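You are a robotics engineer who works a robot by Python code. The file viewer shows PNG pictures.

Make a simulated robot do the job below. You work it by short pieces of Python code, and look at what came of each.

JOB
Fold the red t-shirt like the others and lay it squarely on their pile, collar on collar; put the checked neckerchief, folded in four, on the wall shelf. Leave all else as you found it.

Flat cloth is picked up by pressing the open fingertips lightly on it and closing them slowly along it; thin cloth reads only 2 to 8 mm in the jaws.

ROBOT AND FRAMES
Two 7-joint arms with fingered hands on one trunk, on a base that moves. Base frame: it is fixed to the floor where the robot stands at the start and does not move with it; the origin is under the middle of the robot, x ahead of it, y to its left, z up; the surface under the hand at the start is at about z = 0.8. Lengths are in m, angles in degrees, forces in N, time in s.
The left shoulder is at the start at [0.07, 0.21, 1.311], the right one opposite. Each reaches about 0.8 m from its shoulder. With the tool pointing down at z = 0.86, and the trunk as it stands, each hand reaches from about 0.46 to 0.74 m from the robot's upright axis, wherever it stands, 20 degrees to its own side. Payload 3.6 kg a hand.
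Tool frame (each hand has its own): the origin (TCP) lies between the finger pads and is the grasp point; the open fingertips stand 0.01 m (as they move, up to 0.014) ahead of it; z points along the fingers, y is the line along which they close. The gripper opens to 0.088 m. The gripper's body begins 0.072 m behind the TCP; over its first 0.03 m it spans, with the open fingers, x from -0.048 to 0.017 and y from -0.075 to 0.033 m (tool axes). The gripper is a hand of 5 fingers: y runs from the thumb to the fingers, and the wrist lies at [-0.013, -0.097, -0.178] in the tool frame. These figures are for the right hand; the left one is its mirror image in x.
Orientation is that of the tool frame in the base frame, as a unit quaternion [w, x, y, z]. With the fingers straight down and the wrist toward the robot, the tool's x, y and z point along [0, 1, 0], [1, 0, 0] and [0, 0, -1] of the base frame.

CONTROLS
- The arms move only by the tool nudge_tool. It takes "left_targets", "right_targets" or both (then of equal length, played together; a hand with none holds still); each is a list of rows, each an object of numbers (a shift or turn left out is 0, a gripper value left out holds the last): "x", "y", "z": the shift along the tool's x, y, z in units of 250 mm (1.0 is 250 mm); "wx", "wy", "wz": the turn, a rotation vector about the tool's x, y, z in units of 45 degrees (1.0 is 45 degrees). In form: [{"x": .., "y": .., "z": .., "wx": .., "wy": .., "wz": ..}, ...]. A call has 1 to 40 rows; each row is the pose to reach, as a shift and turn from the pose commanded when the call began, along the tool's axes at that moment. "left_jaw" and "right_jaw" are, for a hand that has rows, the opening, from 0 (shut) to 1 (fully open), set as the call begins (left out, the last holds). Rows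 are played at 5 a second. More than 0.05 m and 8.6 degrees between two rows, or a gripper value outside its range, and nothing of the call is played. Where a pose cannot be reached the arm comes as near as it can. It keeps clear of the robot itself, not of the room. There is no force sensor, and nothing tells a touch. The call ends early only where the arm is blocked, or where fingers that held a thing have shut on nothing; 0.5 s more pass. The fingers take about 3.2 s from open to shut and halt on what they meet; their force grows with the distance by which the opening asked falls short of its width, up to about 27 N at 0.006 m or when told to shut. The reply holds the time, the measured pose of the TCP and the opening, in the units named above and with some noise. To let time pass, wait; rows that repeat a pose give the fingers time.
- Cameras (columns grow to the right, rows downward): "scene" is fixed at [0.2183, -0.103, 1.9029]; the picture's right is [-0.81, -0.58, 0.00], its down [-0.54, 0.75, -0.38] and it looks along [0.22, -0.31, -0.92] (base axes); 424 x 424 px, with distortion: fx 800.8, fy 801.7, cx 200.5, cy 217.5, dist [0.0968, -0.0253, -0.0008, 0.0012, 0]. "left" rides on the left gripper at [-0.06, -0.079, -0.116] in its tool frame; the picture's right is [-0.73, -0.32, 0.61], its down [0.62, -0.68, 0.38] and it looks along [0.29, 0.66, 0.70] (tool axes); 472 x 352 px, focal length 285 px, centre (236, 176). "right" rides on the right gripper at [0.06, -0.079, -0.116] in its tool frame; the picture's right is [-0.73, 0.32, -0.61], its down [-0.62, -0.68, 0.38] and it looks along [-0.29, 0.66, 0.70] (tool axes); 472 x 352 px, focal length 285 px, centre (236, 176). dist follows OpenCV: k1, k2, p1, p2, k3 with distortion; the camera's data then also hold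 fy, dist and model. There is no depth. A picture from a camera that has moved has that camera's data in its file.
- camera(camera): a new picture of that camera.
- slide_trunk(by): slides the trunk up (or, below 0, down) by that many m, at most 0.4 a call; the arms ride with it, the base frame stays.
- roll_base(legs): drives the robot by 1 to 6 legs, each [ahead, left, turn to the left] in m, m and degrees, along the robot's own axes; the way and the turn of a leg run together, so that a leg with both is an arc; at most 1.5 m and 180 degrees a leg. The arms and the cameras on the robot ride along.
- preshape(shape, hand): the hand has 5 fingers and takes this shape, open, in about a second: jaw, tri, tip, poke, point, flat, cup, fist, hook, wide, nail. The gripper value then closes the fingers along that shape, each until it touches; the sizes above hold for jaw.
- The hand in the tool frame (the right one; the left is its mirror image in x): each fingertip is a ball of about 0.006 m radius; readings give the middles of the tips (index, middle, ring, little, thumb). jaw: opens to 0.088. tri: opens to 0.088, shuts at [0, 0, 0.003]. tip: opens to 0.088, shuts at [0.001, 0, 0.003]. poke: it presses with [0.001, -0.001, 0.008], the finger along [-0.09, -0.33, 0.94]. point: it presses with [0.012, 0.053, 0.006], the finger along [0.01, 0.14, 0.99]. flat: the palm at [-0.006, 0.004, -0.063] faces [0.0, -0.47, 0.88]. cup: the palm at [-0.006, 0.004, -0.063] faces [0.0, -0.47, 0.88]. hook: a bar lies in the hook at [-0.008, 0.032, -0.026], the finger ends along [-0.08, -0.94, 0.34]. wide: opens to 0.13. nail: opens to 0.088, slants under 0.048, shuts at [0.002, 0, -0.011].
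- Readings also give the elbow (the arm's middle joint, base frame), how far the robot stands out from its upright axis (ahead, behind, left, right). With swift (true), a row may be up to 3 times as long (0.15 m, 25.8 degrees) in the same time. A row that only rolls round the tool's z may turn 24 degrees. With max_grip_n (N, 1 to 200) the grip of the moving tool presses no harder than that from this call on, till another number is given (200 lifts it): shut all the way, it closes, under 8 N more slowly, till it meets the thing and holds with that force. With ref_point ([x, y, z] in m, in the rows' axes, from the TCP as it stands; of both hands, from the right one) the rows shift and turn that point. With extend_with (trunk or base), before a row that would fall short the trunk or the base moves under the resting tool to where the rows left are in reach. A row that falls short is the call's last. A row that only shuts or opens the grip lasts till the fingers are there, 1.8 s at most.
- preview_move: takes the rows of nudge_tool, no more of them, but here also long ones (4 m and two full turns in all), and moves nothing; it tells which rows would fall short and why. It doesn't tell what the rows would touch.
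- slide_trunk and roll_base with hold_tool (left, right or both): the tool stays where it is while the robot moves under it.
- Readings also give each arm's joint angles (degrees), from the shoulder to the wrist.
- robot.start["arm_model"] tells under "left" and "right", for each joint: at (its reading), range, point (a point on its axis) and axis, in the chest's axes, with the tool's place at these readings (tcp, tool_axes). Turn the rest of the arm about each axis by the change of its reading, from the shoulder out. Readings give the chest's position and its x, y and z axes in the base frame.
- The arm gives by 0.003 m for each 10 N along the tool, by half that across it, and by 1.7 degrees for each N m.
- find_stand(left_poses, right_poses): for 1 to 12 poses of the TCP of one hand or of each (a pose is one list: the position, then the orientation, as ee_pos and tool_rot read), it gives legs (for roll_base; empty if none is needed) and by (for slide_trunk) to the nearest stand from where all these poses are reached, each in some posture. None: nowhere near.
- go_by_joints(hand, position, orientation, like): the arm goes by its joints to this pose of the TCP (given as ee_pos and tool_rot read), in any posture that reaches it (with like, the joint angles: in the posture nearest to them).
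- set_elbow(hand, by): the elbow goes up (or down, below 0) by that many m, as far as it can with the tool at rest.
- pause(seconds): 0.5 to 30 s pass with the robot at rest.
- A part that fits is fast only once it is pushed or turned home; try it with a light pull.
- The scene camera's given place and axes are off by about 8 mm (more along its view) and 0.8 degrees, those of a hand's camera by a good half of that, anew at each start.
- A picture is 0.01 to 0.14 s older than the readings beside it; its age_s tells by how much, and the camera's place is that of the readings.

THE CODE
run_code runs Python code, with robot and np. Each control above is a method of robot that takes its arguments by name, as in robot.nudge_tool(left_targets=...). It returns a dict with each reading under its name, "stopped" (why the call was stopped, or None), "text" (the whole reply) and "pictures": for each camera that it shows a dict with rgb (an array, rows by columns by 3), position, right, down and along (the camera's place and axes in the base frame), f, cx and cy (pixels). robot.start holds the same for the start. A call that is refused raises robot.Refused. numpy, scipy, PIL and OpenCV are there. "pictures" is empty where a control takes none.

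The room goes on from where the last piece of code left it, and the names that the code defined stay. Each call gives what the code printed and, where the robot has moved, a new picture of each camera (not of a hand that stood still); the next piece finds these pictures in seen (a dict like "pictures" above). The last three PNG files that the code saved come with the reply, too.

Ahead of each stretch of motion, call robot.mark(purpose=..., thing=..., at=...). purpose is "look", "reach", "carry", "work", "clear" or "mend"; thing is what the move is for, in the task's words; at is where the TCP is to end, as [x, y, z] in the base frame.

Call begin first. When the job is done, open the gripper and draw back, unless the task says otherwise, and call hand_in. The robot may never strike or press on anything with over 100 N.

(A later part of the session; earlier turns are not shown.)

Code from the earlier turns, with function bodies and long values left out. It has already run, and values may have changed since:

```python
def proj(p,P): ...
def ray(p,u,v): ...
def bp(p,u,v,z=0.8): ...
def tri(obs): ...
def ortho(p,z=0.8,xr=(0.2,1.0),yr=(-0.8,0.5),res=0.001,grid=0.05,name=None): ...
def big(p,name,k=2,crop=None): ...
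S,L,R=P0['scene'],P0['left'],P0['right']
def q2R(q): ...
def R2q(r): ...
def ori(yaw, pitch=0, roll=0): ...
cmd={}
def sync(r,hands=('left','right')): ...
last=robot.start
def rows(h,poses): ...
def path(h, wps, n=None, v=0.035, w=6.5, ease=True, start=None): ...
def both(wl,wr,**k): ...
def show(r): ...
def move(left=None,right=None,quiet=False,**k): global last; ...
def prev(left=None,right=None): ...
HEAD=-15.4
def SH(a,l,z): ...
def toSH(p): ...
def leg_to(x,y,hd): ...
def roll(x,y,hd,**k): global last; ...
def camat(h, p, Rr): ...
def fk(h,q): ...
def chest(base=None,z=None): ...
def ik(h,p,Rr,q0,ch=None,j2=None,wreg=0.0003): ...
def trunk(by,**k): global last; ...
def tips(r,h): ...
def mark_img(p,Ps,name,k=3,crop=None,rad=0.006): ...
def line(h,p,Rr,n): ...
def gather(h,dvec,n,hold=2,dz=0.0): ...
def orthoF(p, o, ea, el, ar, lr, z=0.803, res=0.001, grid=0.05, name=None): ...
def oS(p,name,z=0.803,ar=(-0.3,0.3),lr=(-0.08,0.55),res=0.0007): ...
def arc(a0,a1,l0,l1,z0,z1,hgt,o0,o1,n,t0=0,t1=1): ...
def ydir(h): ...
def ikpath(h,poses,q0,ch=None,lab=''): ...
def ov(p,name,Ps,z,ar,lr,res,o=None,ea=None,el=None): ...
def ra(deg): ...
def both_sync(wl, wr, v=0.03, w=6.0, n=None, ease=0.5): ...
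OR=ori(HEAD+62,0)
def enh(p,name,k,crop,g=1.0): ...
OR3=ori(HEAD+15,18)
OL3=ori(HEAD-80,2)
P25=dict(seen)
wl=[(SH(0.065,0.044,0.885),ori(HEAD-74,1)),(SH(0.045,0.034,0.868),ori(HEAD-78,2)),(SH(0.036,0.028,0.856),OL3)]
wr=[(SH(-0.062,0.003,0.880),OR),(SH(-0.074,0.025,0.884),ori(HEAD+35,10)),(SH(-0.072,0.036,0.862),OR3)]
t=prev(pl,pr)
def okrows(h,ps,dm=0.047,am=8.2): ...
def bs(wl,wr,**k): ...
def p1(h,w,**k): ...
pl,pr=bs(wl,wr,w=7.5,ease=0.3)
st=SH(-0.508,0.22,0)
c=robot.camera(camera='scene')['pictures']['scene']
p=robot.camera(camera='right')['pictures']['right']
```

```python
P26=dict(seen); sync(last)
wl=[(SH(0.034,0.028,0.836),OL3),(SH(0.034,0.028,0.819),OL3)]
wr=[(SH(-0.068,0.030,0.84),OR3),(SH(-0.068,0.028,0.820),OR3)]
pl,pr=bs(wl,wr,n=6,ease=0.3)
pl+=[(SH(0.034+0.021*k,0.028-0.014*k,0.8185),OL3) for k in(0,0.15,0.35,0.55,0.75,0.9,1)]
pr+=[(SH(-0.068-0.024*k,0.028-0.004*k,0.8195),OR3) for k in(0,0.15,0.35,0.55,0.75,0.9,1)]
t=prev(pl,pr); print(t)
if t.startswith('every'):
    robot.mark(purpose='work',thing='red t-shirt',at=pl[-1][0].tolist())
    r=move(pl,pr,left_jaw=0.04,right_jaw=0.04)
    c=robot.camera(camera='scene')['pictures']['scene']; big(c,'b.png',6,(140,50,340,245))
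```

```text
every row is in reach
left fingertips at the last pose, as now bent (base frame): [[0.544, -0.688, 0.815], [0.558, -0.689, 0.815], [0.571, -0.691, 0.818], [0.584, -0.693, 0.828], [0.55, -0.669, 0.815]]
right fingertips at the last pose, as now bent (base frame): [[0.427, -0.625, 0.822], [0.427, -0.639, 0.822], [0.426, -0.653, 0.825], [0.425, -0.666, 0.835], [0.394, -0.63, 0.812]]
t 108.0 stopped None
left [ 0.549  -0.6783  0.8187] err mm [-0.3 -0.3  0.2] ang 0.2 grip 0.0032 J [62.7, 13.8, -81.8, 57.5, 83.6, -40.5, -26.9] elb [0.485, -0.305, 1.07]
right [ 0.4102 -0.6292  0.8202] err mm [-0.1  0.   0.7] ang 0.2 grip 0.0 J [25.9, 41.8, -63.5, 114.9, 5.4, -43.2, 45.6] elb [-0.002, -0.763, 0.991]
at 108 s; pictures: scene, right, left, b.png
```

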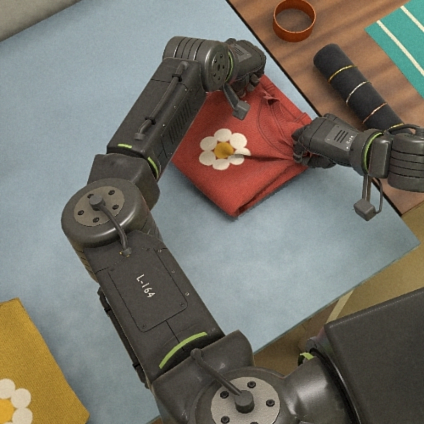

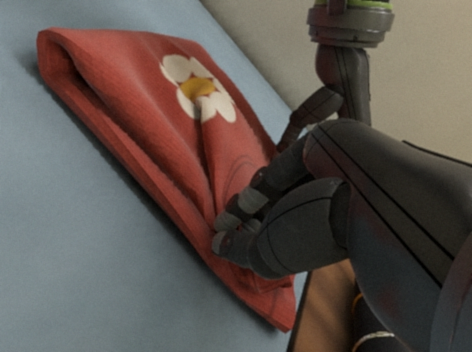

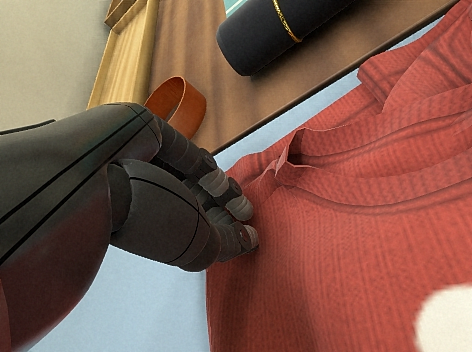

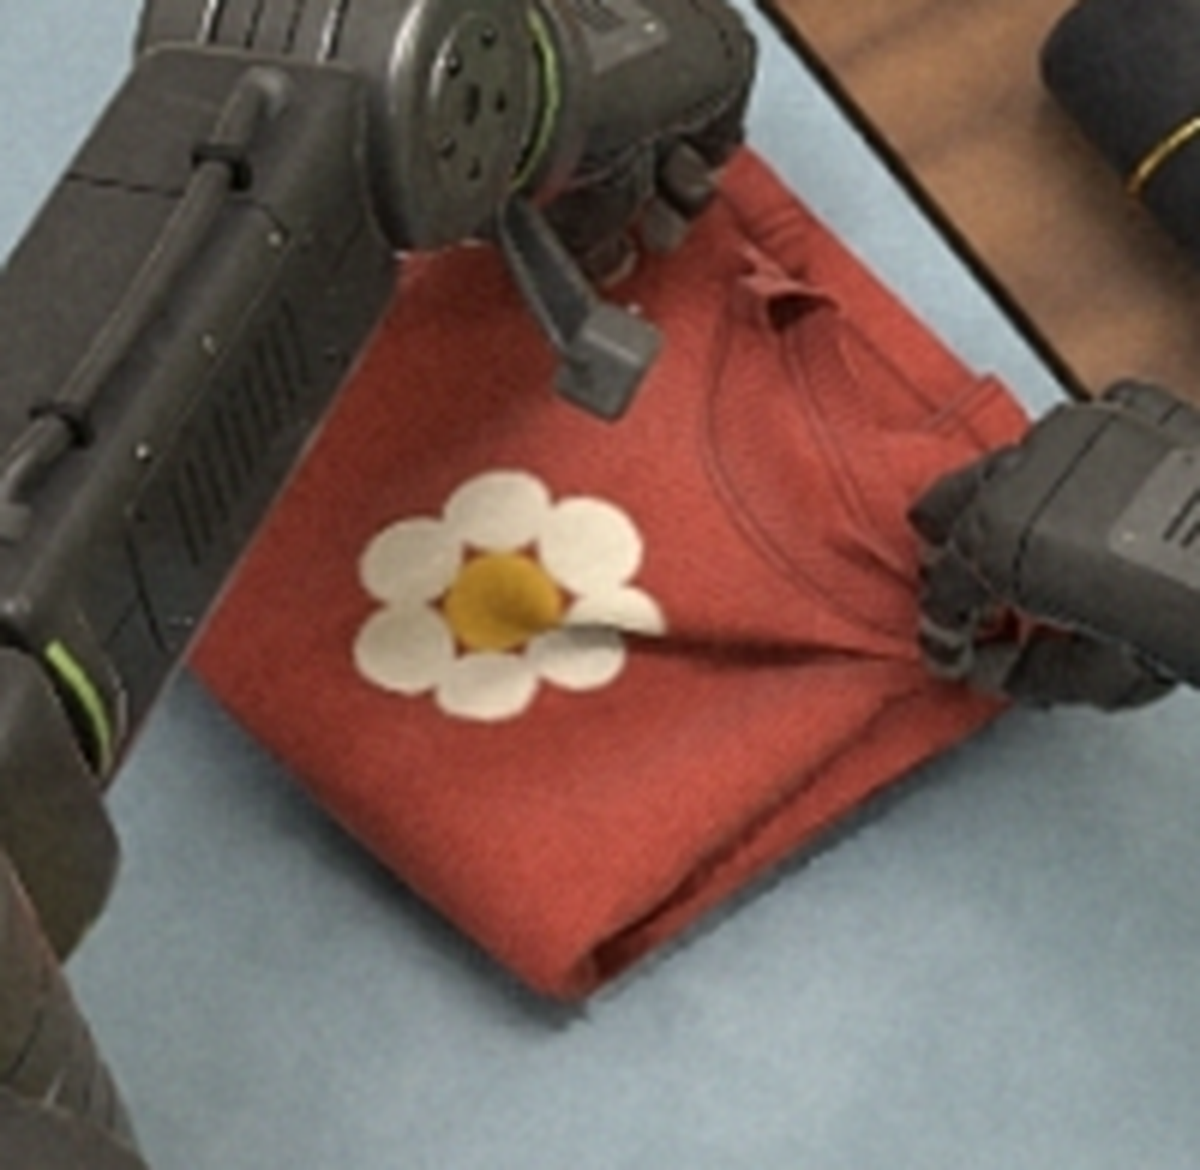

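```python
P27=dict(seen)
TU=np.array([np.cos(np.radians(-20.7)),np.sin(np.radians(-20.7)),0]); TV=np.array([-TU[1],TU[0],0])
def UV(u,v,z): p=u*TU+v*TV; return np.array([p[0],p[1],z])
def toUV(p): p=np.asarray(p,float); return np.array([p@TU,p@TV,p[2]])
print('pile near-right',toUV([0.4255,-0.1474,0.85]),'far-right',toUV([0.610,-0.2146,0.83]),'wall',toUV([0.70,0.086,0]),toUV([0.416,0.188,0]),'front',toUV([0.3669,-0.1867,0]),toUV([0.2267,-0.5584,0]),'back',toUV([0.927,-0.532,0]),'right',toUV([0.675,-0.8136,0]),toUV([0.295,-0.667,0]),'robot',toUV([*last['robot x, y, heading'][:2],0]))
for yl,yr in[(-98,-68),(-92,-58)]:
    ikpath('left',[(SH(0.057,-0.006,0.812),ori(HEAD+yl)),(SH(0.04,0.12,1.06),ori(HEAD+yl+10,10))],last['left_joint angles'],None,str(yl))
    ikpath('right',[(SH(-0.083,-0.006,0.812),ori(HEAD+yr)),(SH(-0.09,0.07,0.95),ori(HEAD+yr,15)),(SH(-0.09,0.10,1.06),ori(HEAD+yr+10,25))],last['right_joint angles'],None,str(yr))
print(prev(path('left',[(SH(0.057,-0.006,0.86),ori(HEAD-98)),(SH(0.057,-0.006,0.812),ori(HEAD-98))],n=20),path('right',[(SH(-0.083,-0.006,0.86),ori(HEAD-68)),(SH(-0.083,-0.006,0.812),ori(HEAD-68))],n=20)))
orthoF(L,np.zeros(3),TU,TV,(0.38,0.75),(-0.08,0.28),z=0.84,res=0.0004,name='a.png');
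```

```text
pile near-right [0.45013363 0.0125191  0.85      ] far-right [0.64647656 0.01487337 0.83      ] wall [0.62441199 0.32788058 0.        ] [0.32269145 0.32290901 0.        ] front [ 0.40920817 -0.04495748  0.        ] [ 0.40944551 -0.4422192   0.        ] back [ 1.05520523 -0.16998504  0.        ] right [ 0.91901185 -0.52248174  0.        ] [ 0.51172371 -0.51966609  0.        ] robot [ 0.1703119  -0.28606632  0.        ]
-98 left [ 64.  -3. -72.  25.  96. -55. -67.] 0.0 elbow(chest) [ 0.35  0.17 -0.12] u 0.55 v -0.20 z 1.08
-98 left [ 72.  40. -62.  94.  95. -63. -23.] 0.0 elbow(chest) [ 0.31  0.39 -0.06] u 0.56 v 0.03 z 1.14
-68 right [  2. -23. -14.  98. -54. -81.  57.] 0.0075 elbow(chest) [ 0.11 -0.08 -0.28] u 0.26 v -0.39 z 0.93
-68 right [ -7. -23. -37. 114. -74. -81.  58.] 0.027 elbow(chest) [ 0.06 -0.07 -0.28] u 0.22 v -0.37 z 0.93
-68 right [ -2. -23. -48. 121. -81. -81.  45.] 0.0324 elbow(chest) [ 0.08 -0.07 -0.27] u 0.24 v -0.37 z 0.93
-92 left [ 63.   1. -75.  35.  93. -50. -54.] 0.0 elbow(chest) [ 0.35  0.19 -0.13] u 0.55 v -0.17 z 1.07
-92 left [ 74.  42. -65.  97.  90. -59. -14.] 0.0 elbow(chest) [ 0.31  0.4  -0.06] u 0.56 v 0.04 z 1.15
-58 right [  2. -23. -13. 100. -50. -81.  46.] 0.0009 elbow(chest) [ 0.11 -0.08 -0.28] u 0.26 v -0.39 z 0.93
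-58 right [ -6. -23. -37. 115. -70. -81.  50.] 0.0184 elbow(chest) [ 0.06 -0.07 -0.28] u 0.22 v -0.37 z 0.93
-58 right [ -1. -23. -48. 124. -74. -81.  37.] 0.0241 elbow(chest) [ 0.08 -0.07 -0.27] u 0.24 v -0.37 z 0.93
every row is in reach
left fingertips at the last pose, as now bent (base frame): [[0.539, -0.703, 0.809], [0.552, -0.709, 0.809], [0.564, -0.715, 0.812], [0.575, -0.721, 0.822], [0.549, -0.692, 0.809]]
right fingertips at the last pose, as now bent (base frame): [[0.416, -0.664, 0.808], [0.403, -0.669, 0.808], [0.388, -0.663, 0.812], [0.375, -0.666, 0.822], [0.41, -0.655, 0.809]]
at 108 s; pictures: scene, a.png
```

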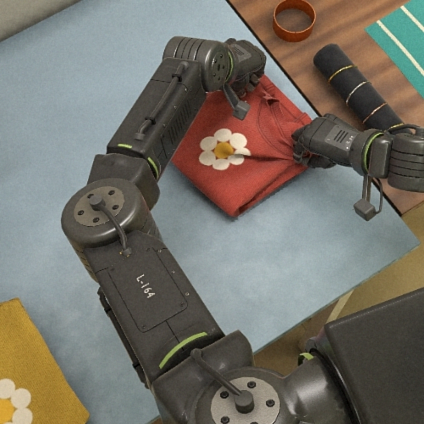

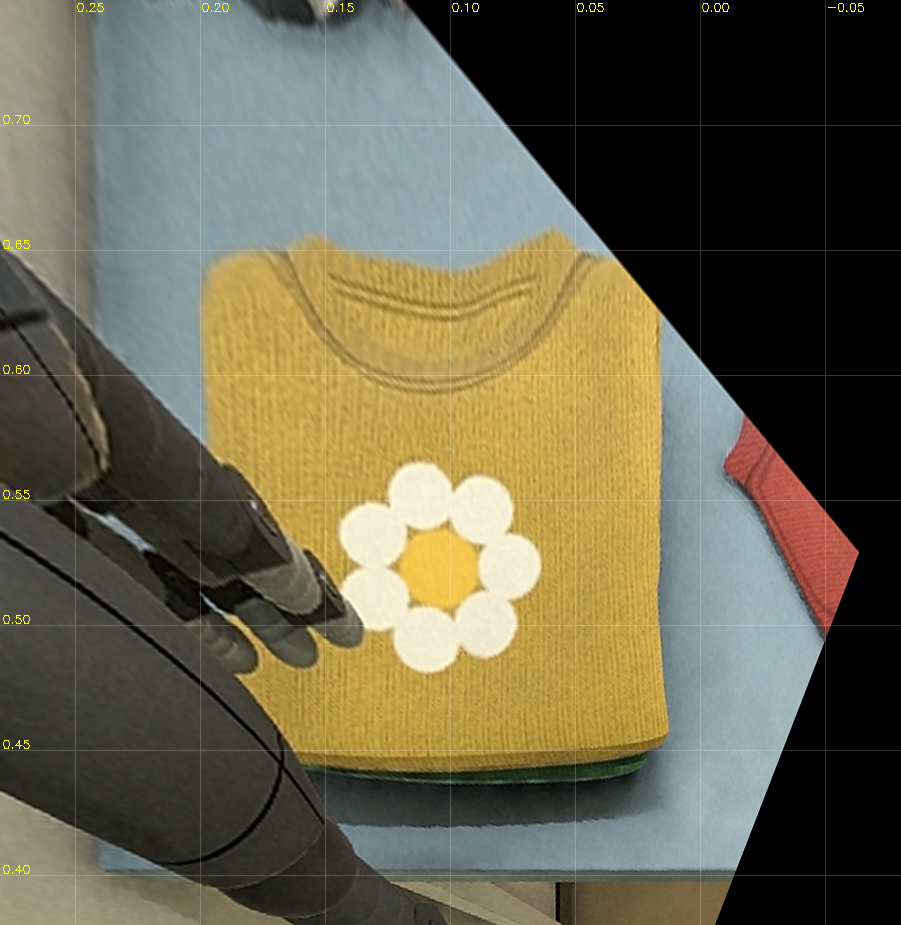

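```python
qL=[55,30,-70,70,60,-45,-20]; qR=[30,20,-45,80,0,-60,60]
for (u,v,hd,zc) in[(0.165,-0.2,-55,1.206),(0.165,-0.17,-58,1.206)]:
    b=UV(u,v,0); ch=chest([b[0],b[1],hd],zc)
    ikpath('left',[(SH(0.057,-0.006,0.812),ori(HEAD-98)),(SH(0.057,0.06,0.95),ori(HEAD-98,20)),(SH(0.057,0.10,1.10),ori(HEAD-95,45))],qL,ch,str(hd))
    ikpath('right',[(SH(-0.083,-0.006,0.812),ori(HEAD-68)),(SH(-0.083,0.06,0.95),ori(HEAD-68,20)),(SH(-0.083,0.10,1.10),ori(HEAD-65,45))],qR,ch,str(hd))
print('final')
for (u,v,hd,zc) in[(0.05,-0.15,0,1.25),(0.0,-0.12,-5,1.25),(0.05,-0.2,5,1.25)]:
    b=UV(u,v,0); ch=chest([b[0],b[1],hd],zc)
    ikpath('left',[(UV(0.45,0.177,1.10),ori(-20.7-8,45)),(UV(0.58,0.177,0.98),ori(-20.7-8,25)),(UV(0.62,0.177,0.86),ori(-20.7-8,5))],[20,20,-35,110,10,-60,20],ch,str(hd))
    ikpath('right',[(UV(0.45,0.037,1.10),ori(-20.7+22,45)),(UV(0.58,0.037,0.98),ori(-20.7+22,25)),(UV(0.62,0.037,0.86),ori(-20.7+22,5))],qR,ch,str(hd))
```

```text
-55 left [ 56.  20. -59.  48.  81. -53. -47.] 0.0 elbow(chest) [ 0.32  0.29 -0.15] u 0.60 v -0.14 z 1.05
-55 left [ 47.  44. -45.  85.  95. -51. -43.] 0.0 elbow(chest) [ 0.25  0.41 -0.15] u 0.61 v 0.00 z 1.06
-55 left [ 36.  53. -22.  99. 113. -44. -47.] 0.0 elbow(chest) [ 0.2   0.45 -0.14] u 0.59 v 0.06 z 1.06
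-55 right [  74.    2. -111.   76.   44.  -81.  119.] 0.0 elbow(chest) [ 0.36 -0.19 -0.09] u 0.36 v -0.56 z 1.11
-55 right [ 113.  -23. -133.   91.   74.  -81.  145.] 0.0023 elbow(chest) [ 0.33 -0.07  0.09] u 0.40 v -0.44 z 1.30
-55 right [ 143.  -23. -124.  106.   77.  -81.  143.] 0.0246 elbow(chest) [ 0.25 -0.07  0.21] u 0.33 v -0.39 z 1.41
-58 left [ 57.  19. -58.  44.  81. -52. -47.] 0.0 elbow(chest) [ 0.33  0.29 -0.15] u 0.60 v -0.13 z 1.06
-58 left [ 47.  44. -45.  84.  93. -49. -40.] 0.0 elbow(chest) [ 0.25  0.41 -0.14] u 0.62 v 0.01 z 1.06
-58 left [ 35.  53. -22. 100. 110. -41. -44.] 0.0 elbow(chest) [ 0.2   0.45 -0.14] u 0.60 v 0.07 z 1.06
-58 right [  69.    2. -103.   72.   37.  -81.  110.] 0.0 elbow(chest) [ 0.35 -0.19 -0.11] u 0.33 v -0.54 z 1.09
-58 right [ 111.  -22. -133.   90.   70.  -81.  142.] 0.0 elbow(chest) [ 0.33 -0.07  0.08] u 0.39 v -0.43 z 1.29
-58 right [ 141.  -23. -126.  105.   73.  -81.  143.] 0.0206 elbow(chest) [ 0.25 -0.07  0.2 ] u 0.33 v -0.37 z 1.41
final
0 left [  4.  46.  -9. 136.  32. -38.  19.] 0.0 elbow(chest) [ 0.11  0.43 -0.21] u 0.00 v 0.29 z 1.04
0 left [ 30.  28. -30.  99.  35. -48.   5.] 0.0 elbow(chest) [ 0.23  0.34 -0.23] u 0.14 v 0.25 z 1.02
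0 left [ 41.  15. -37.  64.  37. -51.  -6.] 0.0 elbow(chest) [ 0.28  0.28 -0.21] u 0.22 v 0.21 z 1.04
0 right [ 14.  -1. -56. 131. -50. -81.  38.] 0.0 elbow(chest) [ 0.16 -0.18 -0.29] u 0.26 v -0.26 z 0.96
0 right [ 22.   3. -37. 106. -21. -72.  38.] 0.0 elbow(chest) [ 0.2  -0.2  -0.28] u 0.31 v -0.27 z 0.97
0 right [ 29.  -1. -32.  78.  -7. -66.  33.] 0.0 elbow(chest) [ 0.24 -0.19 -0.26] u 0.34 v -0.24 z 0.99
-5 left [  8.  40. -12. 133.  25. -44.  21.] 0.0 elbow(chest) [ 0.13  0.4  -0.23] u 0.02 v 0.30 z 1.02
-5 left [ 32.  24. -28.  94.  30. -48.   7.] 0.0 elbow(chest) [ 0.24  0.33 -0.23] u 0.14 v 0.26 z 1.02
-5 left [ 45.  11. -34.  54.  35. -48.  -6.] 0.0 elbow(chest) [ 0.3   0.26 -0.2 ] u 0.22 v 0.21 z 1.05
-5 right [ 25.   8. -55. 129. -36. -81.  45.] 0.0 elbow(chest) [ 0.21 -0.23 -0.27] u 0.27 v -0.28 z 0.98
-5 right [ 32.   9. -44.  98. -10. -67.  43.] 0.0 elbow(chest) [ 0.25 -0.24 -0.25] u 0.31 v -0.28 z 1.00
-5 right [ 40.   2. -41.  64.   4. -59.  34.] 0.0 elbow(chest) [ 0.28 -0.2  -0.22] u 0.33 v -0.23 z 1.03
5 left [ 15.  54. -19. 126.  43. -29.  17.] 0.0 elbow(chest) [ 0.15  0.45 -0.18] u -0.02 v 0.27 z 1.07
5 left [ 39.  30. -39.  89.  47. -42.  -1.] 0.0 elbow(chest) [ 0.26  0.35 -0.2 ] u 0.13 v 0.23 z 1.05
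5 left [ 51.  12. -45.  48.  51. -45. -16.] 0.0 elbow(chest) [ 0.32  0.26 -0.18] u 0.22 v 0.17 z 1.07
5 right [ 15.  -6. -54. 124. -54. -81.  40.] 0.0 elbow(chest) [ 0.17 -0.15 -0.29] u 0.27 v -0.26 z 0.96
5 right [ 23.  -2. -35. 101. -26. -72.  39.] 0.0 elbow(chest) [ 0.21 -0.18 -0.27] u 0.32 v -0.27 z 0.98
5 right [ 30.  -4. -28.  72. -12. -66.  35.] 0.0 elbow(chest) [ 0.25 -0.17 -0.25] u 0.35 v -0.25 z 1.00
at 108 s; pictures: none, as the robot has not moved
```

```python
OL=ori(HEAD-72,2); OR=ori(HEAD+42,1.5)
pL,pR=toSH(cmd['left'][0]),toSH(cmd['right'][0])
wl=[(SH(pL[0],pL[1],0.846),OL3),(SH(0.058,0.0,0.868),OL)]
wr=[(SH(pR[0]-0.002,pR[1],0.846),ori(HEAD+18,14)),(SH(-0.084,0.0,0.868),OR)]
pl,pr=bs(wl,wr,w=7.0,ease=0.3); print(len(pl))
t=prev(pl,pr); print(t)
if t.startswith('every'):
    robot.mark(purpose='reach',thing='red t-shirt',at=SH(0.056,-0.006,0.815).tolist())
    r=move(pl,pr,left_jaw=0.43,right_jaw=0.43)
    c=robot.camera(camera='scene')['pictures']['scene']; big(c,'b.png',6,(140,50,340,245))
    T=np.r_[tips(last,'left')[[0,1,2,4]],tips(last,'right')[[0,1,2,4]]]
    ov(robot.camera(camera='right')['pictures']['right'],'a.png',T,0.818,(-0.16,0.14),(-0.08,0.24),0.0003)
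    ov(robot.camera(camera='left')['pictures']['left'],'c.png',T,0.818,(-0.16,0.14),(-0.08,0.24),0.0003)
```

```text
6
every row is in reach
left fingertips at the last pose, as now bent (base frame): [[0.544, -0.701, 0.865], [0.558, -0.7, 0.865], [0.572, -0.7, 0.868], [0.584, -0.7, 0.878], [0.548, -0.685, 0.864]]
right fingertips at the last pose, as now bent (base frame): [[0.412, -0.65, 0.864], [0.421, -0.661, 0.864], [0.421, -0.676, 0.868], [0.427, -0.688, 0.878], [0.405, -0.659, 0.865]]
t 109.9 stopped None
left [ 0.5485 -0.6928  0.868 ] err mm [ 0.  -0.6  0. ] ang 0.2 grip 0.039 J [68.9, 15.3, -85.1, 65.8, 74.3, -42.0, -4.4] elb [0.499, -0.305, 1.099]
right [ 0.4116 -0.6551  0.8685] err mm [ 0.  -0.6  0.5] ang 0.2 grip 0.036 J [55.5, 45.9, -76.7, 108.3, 63.4, -47.2, 0.5] elb [0.054, -0.818, 1.079]
at 110 s; pictures: scene, right, left, b.png, a.png, c.png
```

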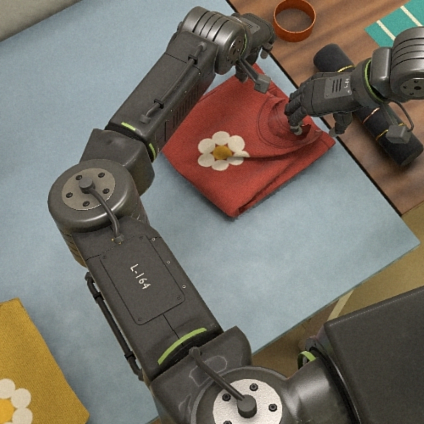

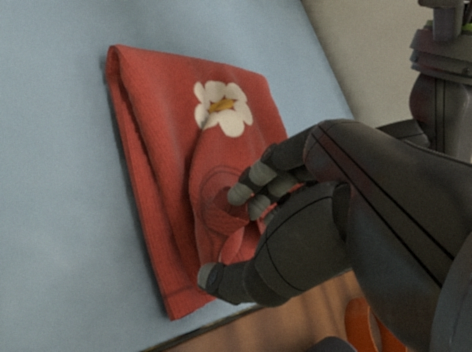

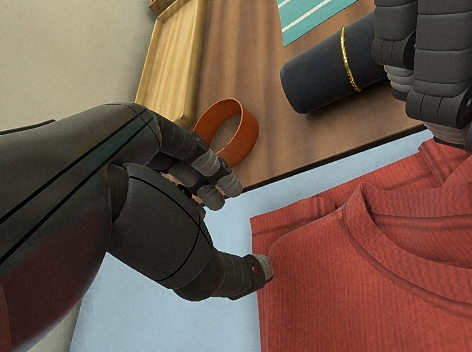

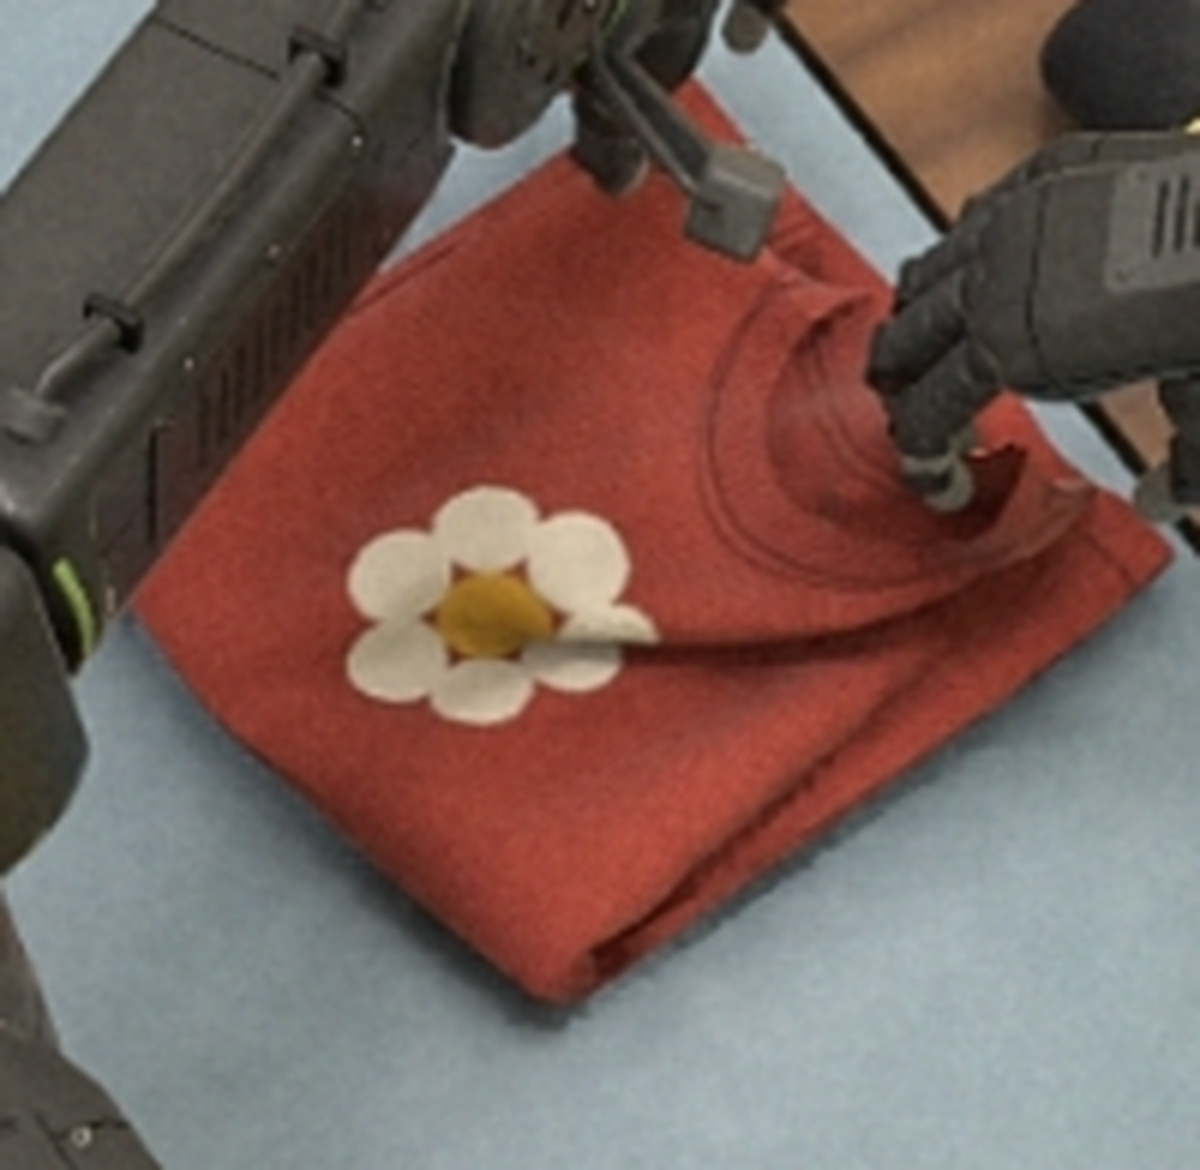

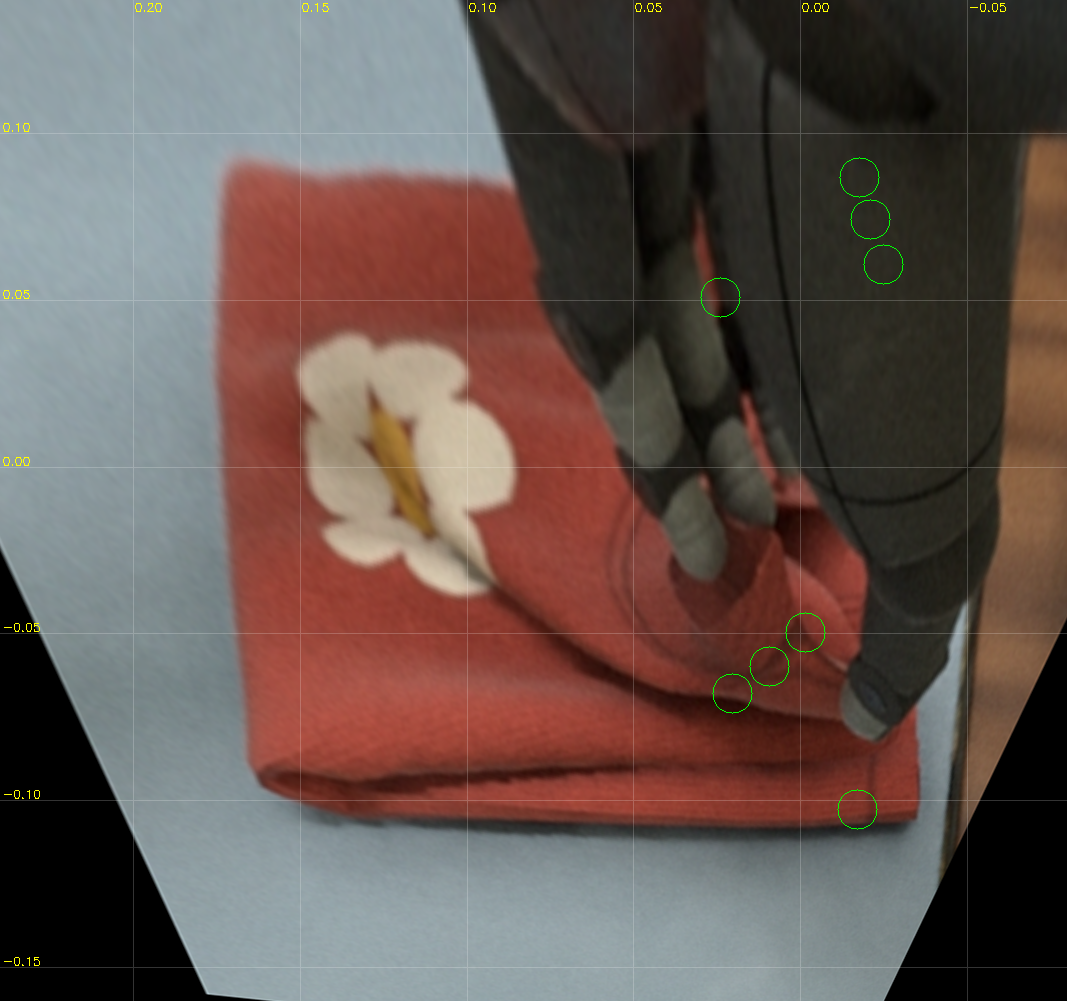

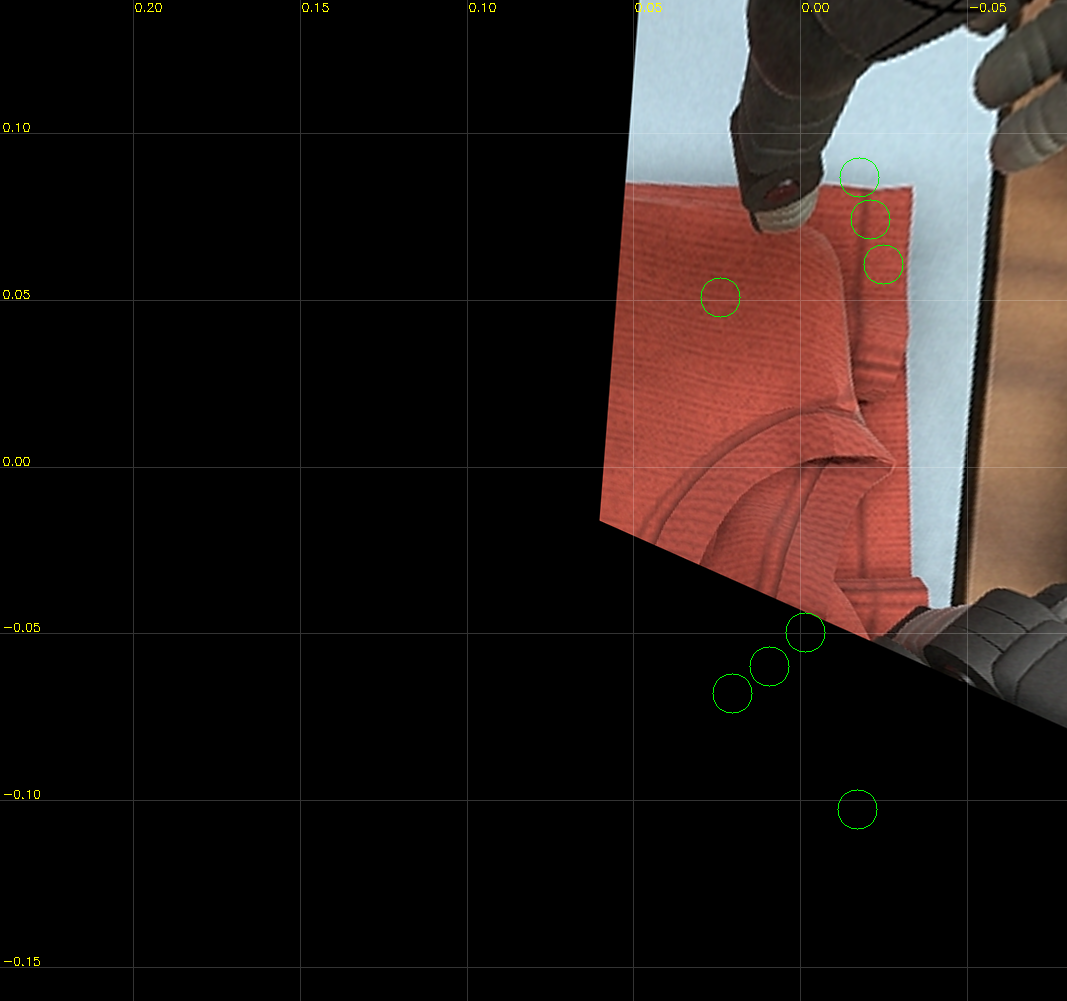

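```python
P28=dict(seen)
OR4=ori(HEAD+12,20); OL4=ori(HEAD-80,2)
th=np.array([0,-0.034,0.0025])
def tcp_for(pt,Rr,off): return np.asarray(pt)-Rr.apply(off)
pr0=tcp_for(SH(-0.080,0.022,0.8145),OR4,th); pr1=tcp_for(SH(-0.110,0.018,0.8135),OR4,th)
wl=[(SH(0.042,0.014,0.856),OL4),(SH(0.038,0.018,0.835),OL4),(SH(0.038,0.018,0.8185),OL4)]
wr=[(pr0+[0,0,0.042],ori(HEAD+18,17)),(pr0+[0,0,0.018],OR4),(pr0,OR4)]
pl,pr=bs(wl,wr,n=9,ease=0.3)
ks=(0,0.12,0.3,0.5,0.7,0.88,1)
pl+=[(SH(0.038+0.022*k,0.018-0.006*k,0.8185),OL4) for k in ks]; pr+=[(pr0+(pr1-pr0)*k,OR4) for k in ks]
t=prev(pl,pr); print(t,toSH(pr0))
if t.startswith('every'):
    robot.mark(purpose='mend',thing='red t-shirt',at=pr1.tolist())
    r=move(pl,pr,left_jaw=0.06,right_jaw=0.64)
    c=robot.camera(camera='scene')['pictures']['scene']; big(c,'b.png',6,(140,50,340,245))
    print([toSH(t).round(3).tolist() for t in tips(last,'right')])
```

```text
every row is in reach
left fingertips at the last pose, as now bent (base frame): [[0.546, -0.706, 0.816], [0.56, -0.708, 0.816], [0.574, -0.709, 0.819], [0.586, -0.712, 0.829], [0.556, -0.657, 0.815]]
right fingertips at the last pose, as now bent (base frame): [[0.447, -0.63, 0.833], [0.446, -0.643, 0.832], [0.444, -0.657, 0.836], [0.442, -0.67, 0.847], [0.399, -0.632, 0.816]] [-0.0495872   0.02847531  0.82847792]
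t 114.5 stopped None
left [ 0.5532 -0.6821  0.8181] err mm [-0.4 -0.9 -0.4] ang 0.1 grip 0.0016 J [62.8, 12.6, -81.2, 55.1, 84.4, -40.7, -28.5] elb [0.483, -0.311, 1.071]
right [ 0.4221 -0.6337  0.8273] err mm [-0.2 -1.6 -0.2] ang 0.1 grip 0.0568 J [24.9, 39.8, -61.6, 114.3, 1.6, -44.4, 48.1] elb [0.002, -0.756, 0.984]
[[-0.048, 0.035, 0.836], [-0.045, 0.022, 0.835], [-0.044, 0.007, 0.839], [-0.043, -0.006, 0.848], [-0.111, 0.017, 0.812]]
at 115 s; pictures: scene, right, left, b.png
```

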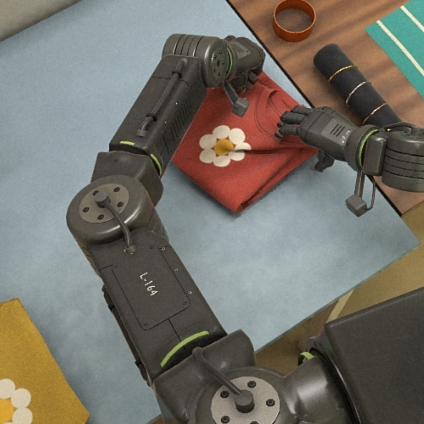

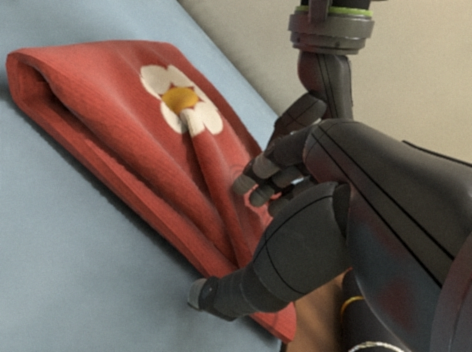

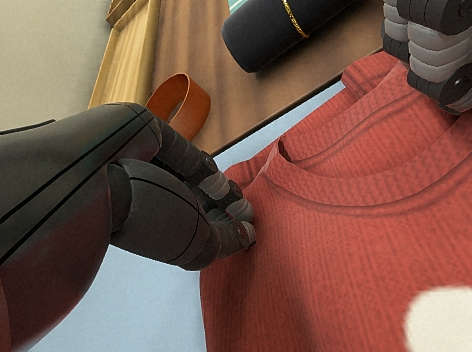

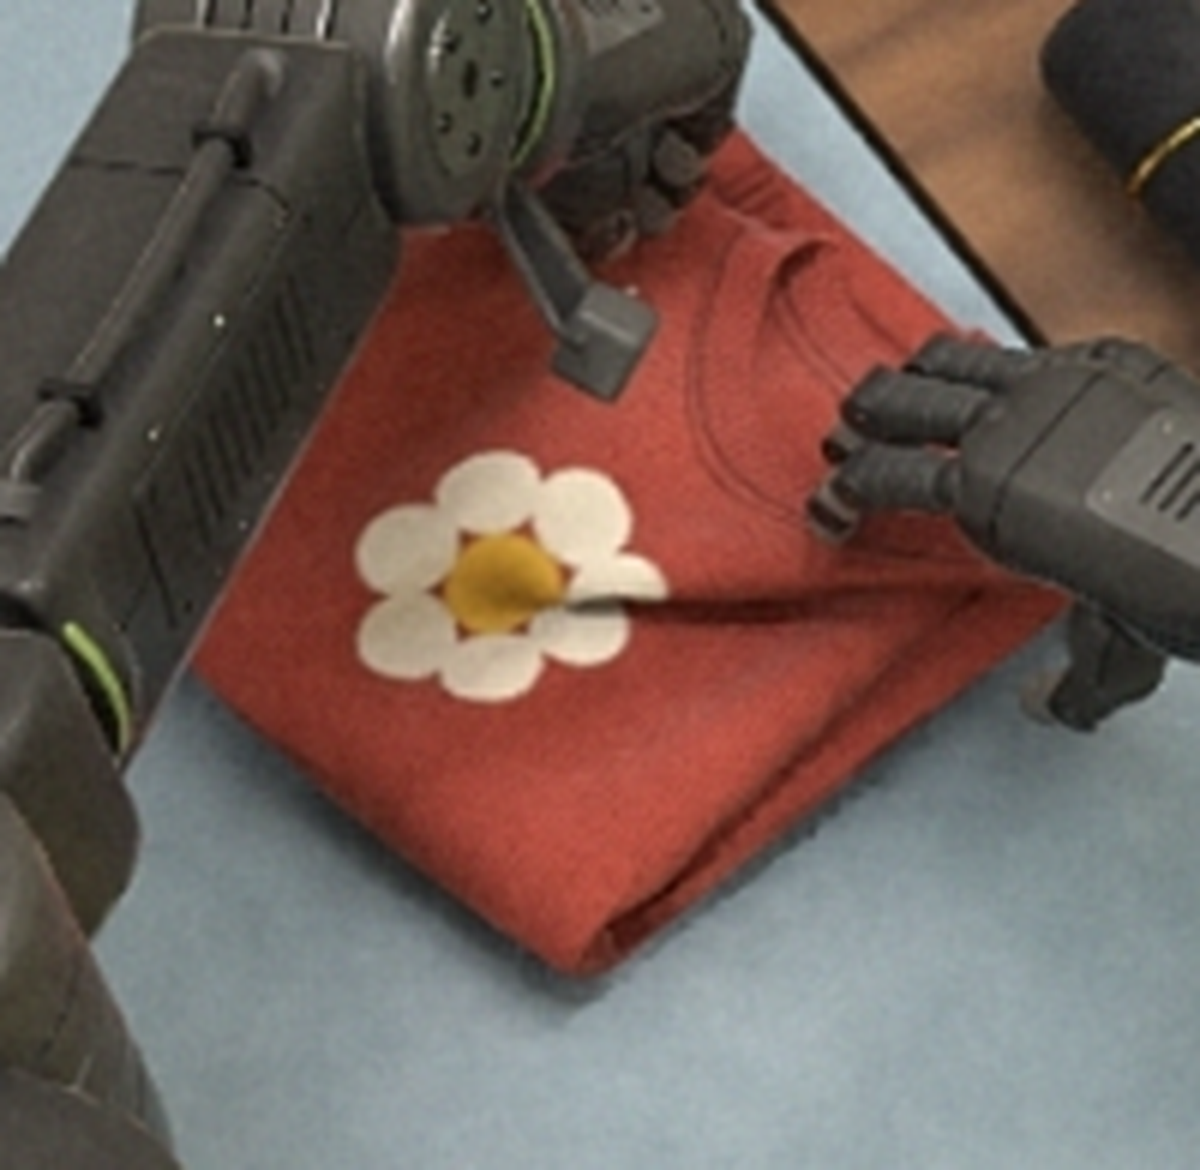

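```python
P29=dict(seen)
enh(P29['right'],'a.png',4,(0,30,310,352)); enh(P28['right'],'b.png',4.2,(90,30,310,330))
oS(P29['scene'],'c.png',z=0.822,ar=(-0.16,0.14),lr=(-0.08,0.24),res=0.0003);
```

```text
at 115 s; pictures: a.png, b.png, c.png
```

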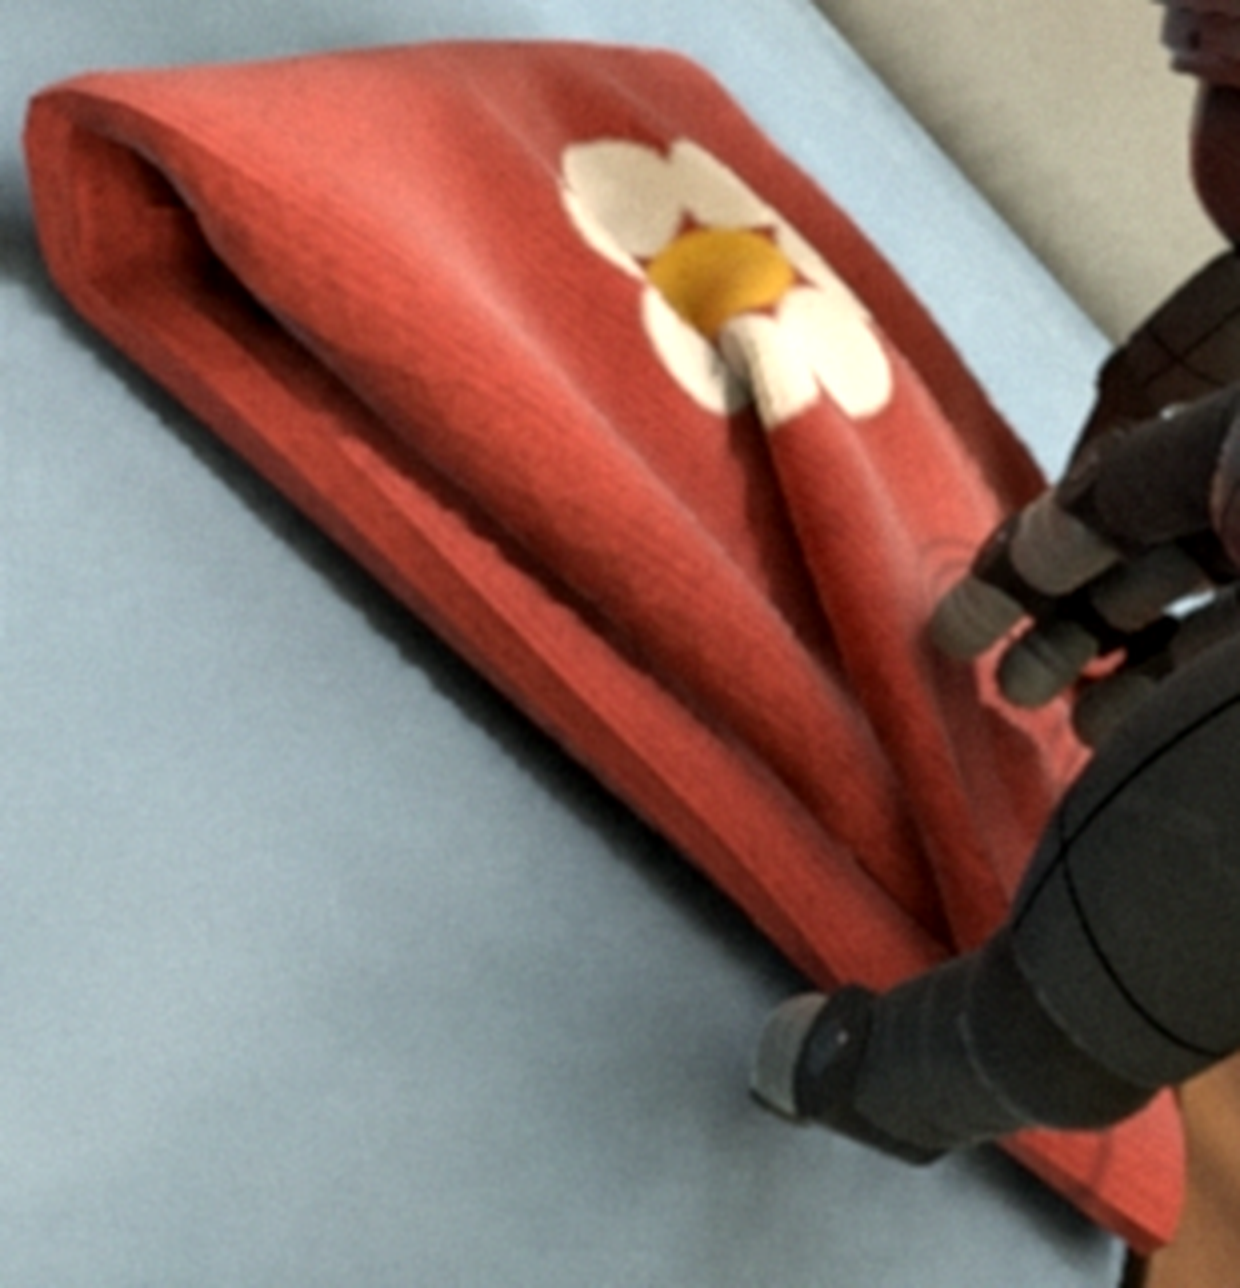

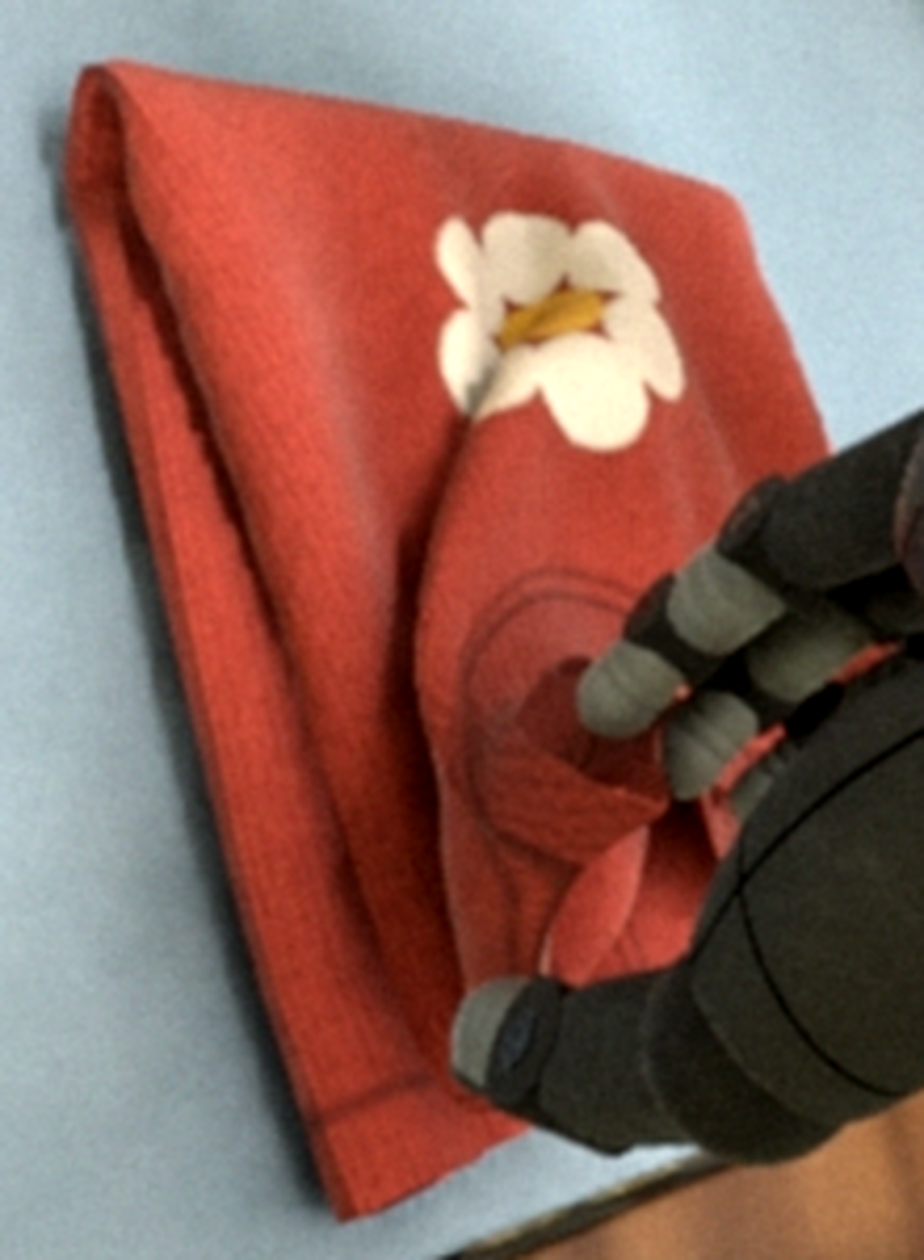

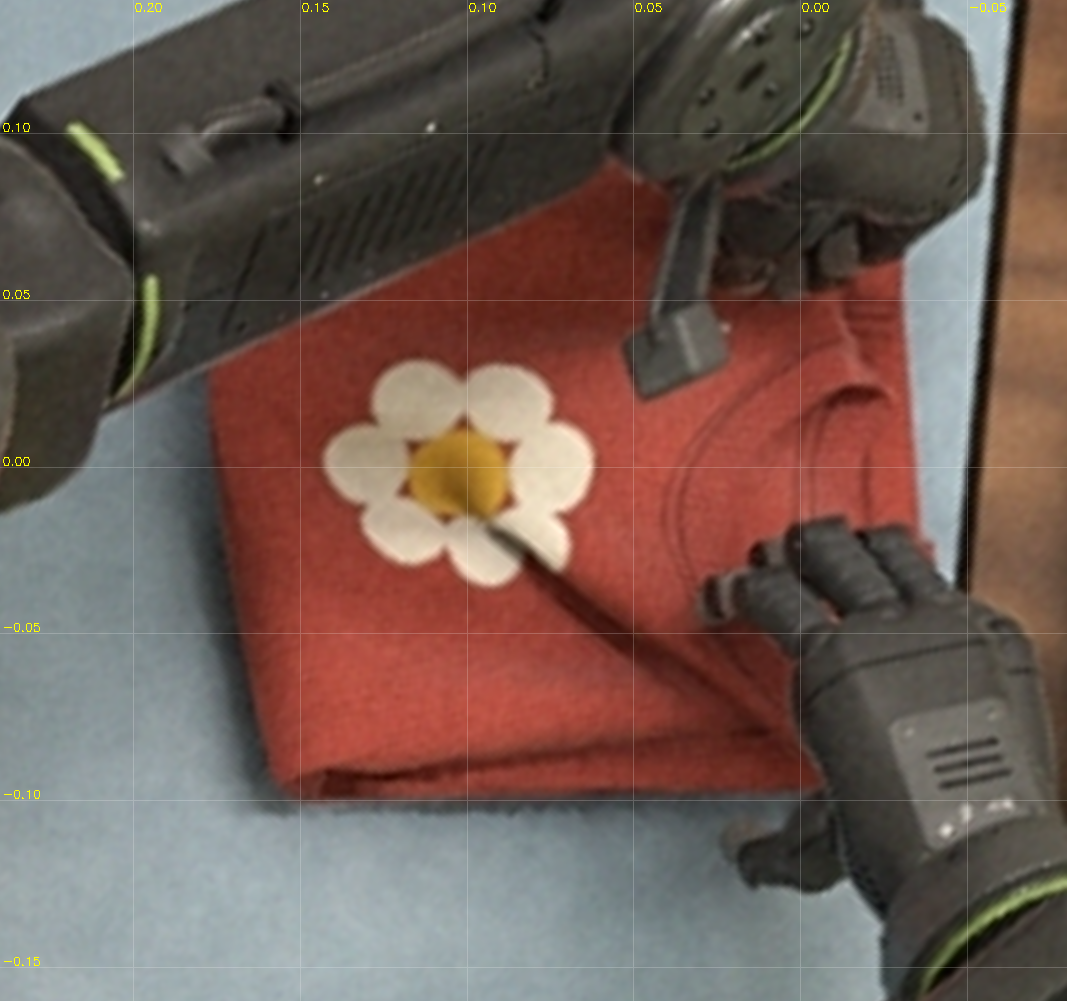

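```python
OL=ori(HEAD-72,3); OR=ori(HEAD+45,-2)
pL,pR=toSH(cmd['left'][0]),toSH(cmd['right'][0])
wl=[(SH(pL[0],pL[1],0.842),OL4),(SH(0.062,0.0,0.858),OL)]
wr=[(SH(pR[0]-0.003,pR[1],0.858),ori(HEAD+18,15)),(SH(-0.074,-0.008,0.864),OR)]
pl,pr=bs(wl,wr,w=7.0,ease=0.3); print(len(pl))
t=prev(pl,pr); print(t)
if t.startswith('every'):
    robot.mark(purpose='reach',thing='red t-shirt',at=SH(0.062,0.0,0.815).tolist())
    r=move(pl,pr,left_jaw=0.45,right_jaw=0.48)
    c=robot.camera(camera='scene')['pictures']['scene']; big(c,'b.png',6,(140,50,340,245))
    T=np.r_[tips(last,'left')[[0,1,2,4]],tips(last,'right')[[0,1,2,4]]]
    ov(robot.camera(camera='right')['pictures']['right'],'a.png',T,0.815,(-0.16,0.14),(-0.08,0.24),0.0003)
    ov(robot.camera(camera='left')['pictures']['left'],'c.png',T,0.815,(-0.16,0.14),(-0.08,0.24),0.0003)
```

```text
8
every row is in reach
left fingertips at the last pose, as now bent (base frame): [[0.548, -0.701, 0.855], [0.562, -0.7, 0.855], [0.576, -0.695, 0.858], [0.589, -0.695, 0.868], [0.552, -0.689, 0.855]]
right fingertips at the last pose, as now bent (base frame): [[0.446, -0.645, 0.86], [0.453, -0.657, 0.859], [0.46, -0.669, 0.863], [0.467, -0.68, 0.873], [0.388, -0.682, 0.862]]
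t 116.7 stopped None
left [ 0.5525 -0.694   0.8572] err mm [ 0.2 -0.7 -0.8] ang 0.3 grip 0.0392 J [67.6, 14.8, -84.9, 63.3, 75.6, -39.9, -7.0] elb [0.496, -0.306, 1.093]
right [ 0.4197 -0.6664  0.8639] err mm [ 0.6 -1.5 -0.1] ang 0.3 grip 0.0418 J [58.0, 43.2, -77.6, 102.9, 68.9, -50.6, -6.6] elb [0.071, -0.816, 1.083]
at 117 s; pictures: scene, right, left, b.png, a.png, c.png
```

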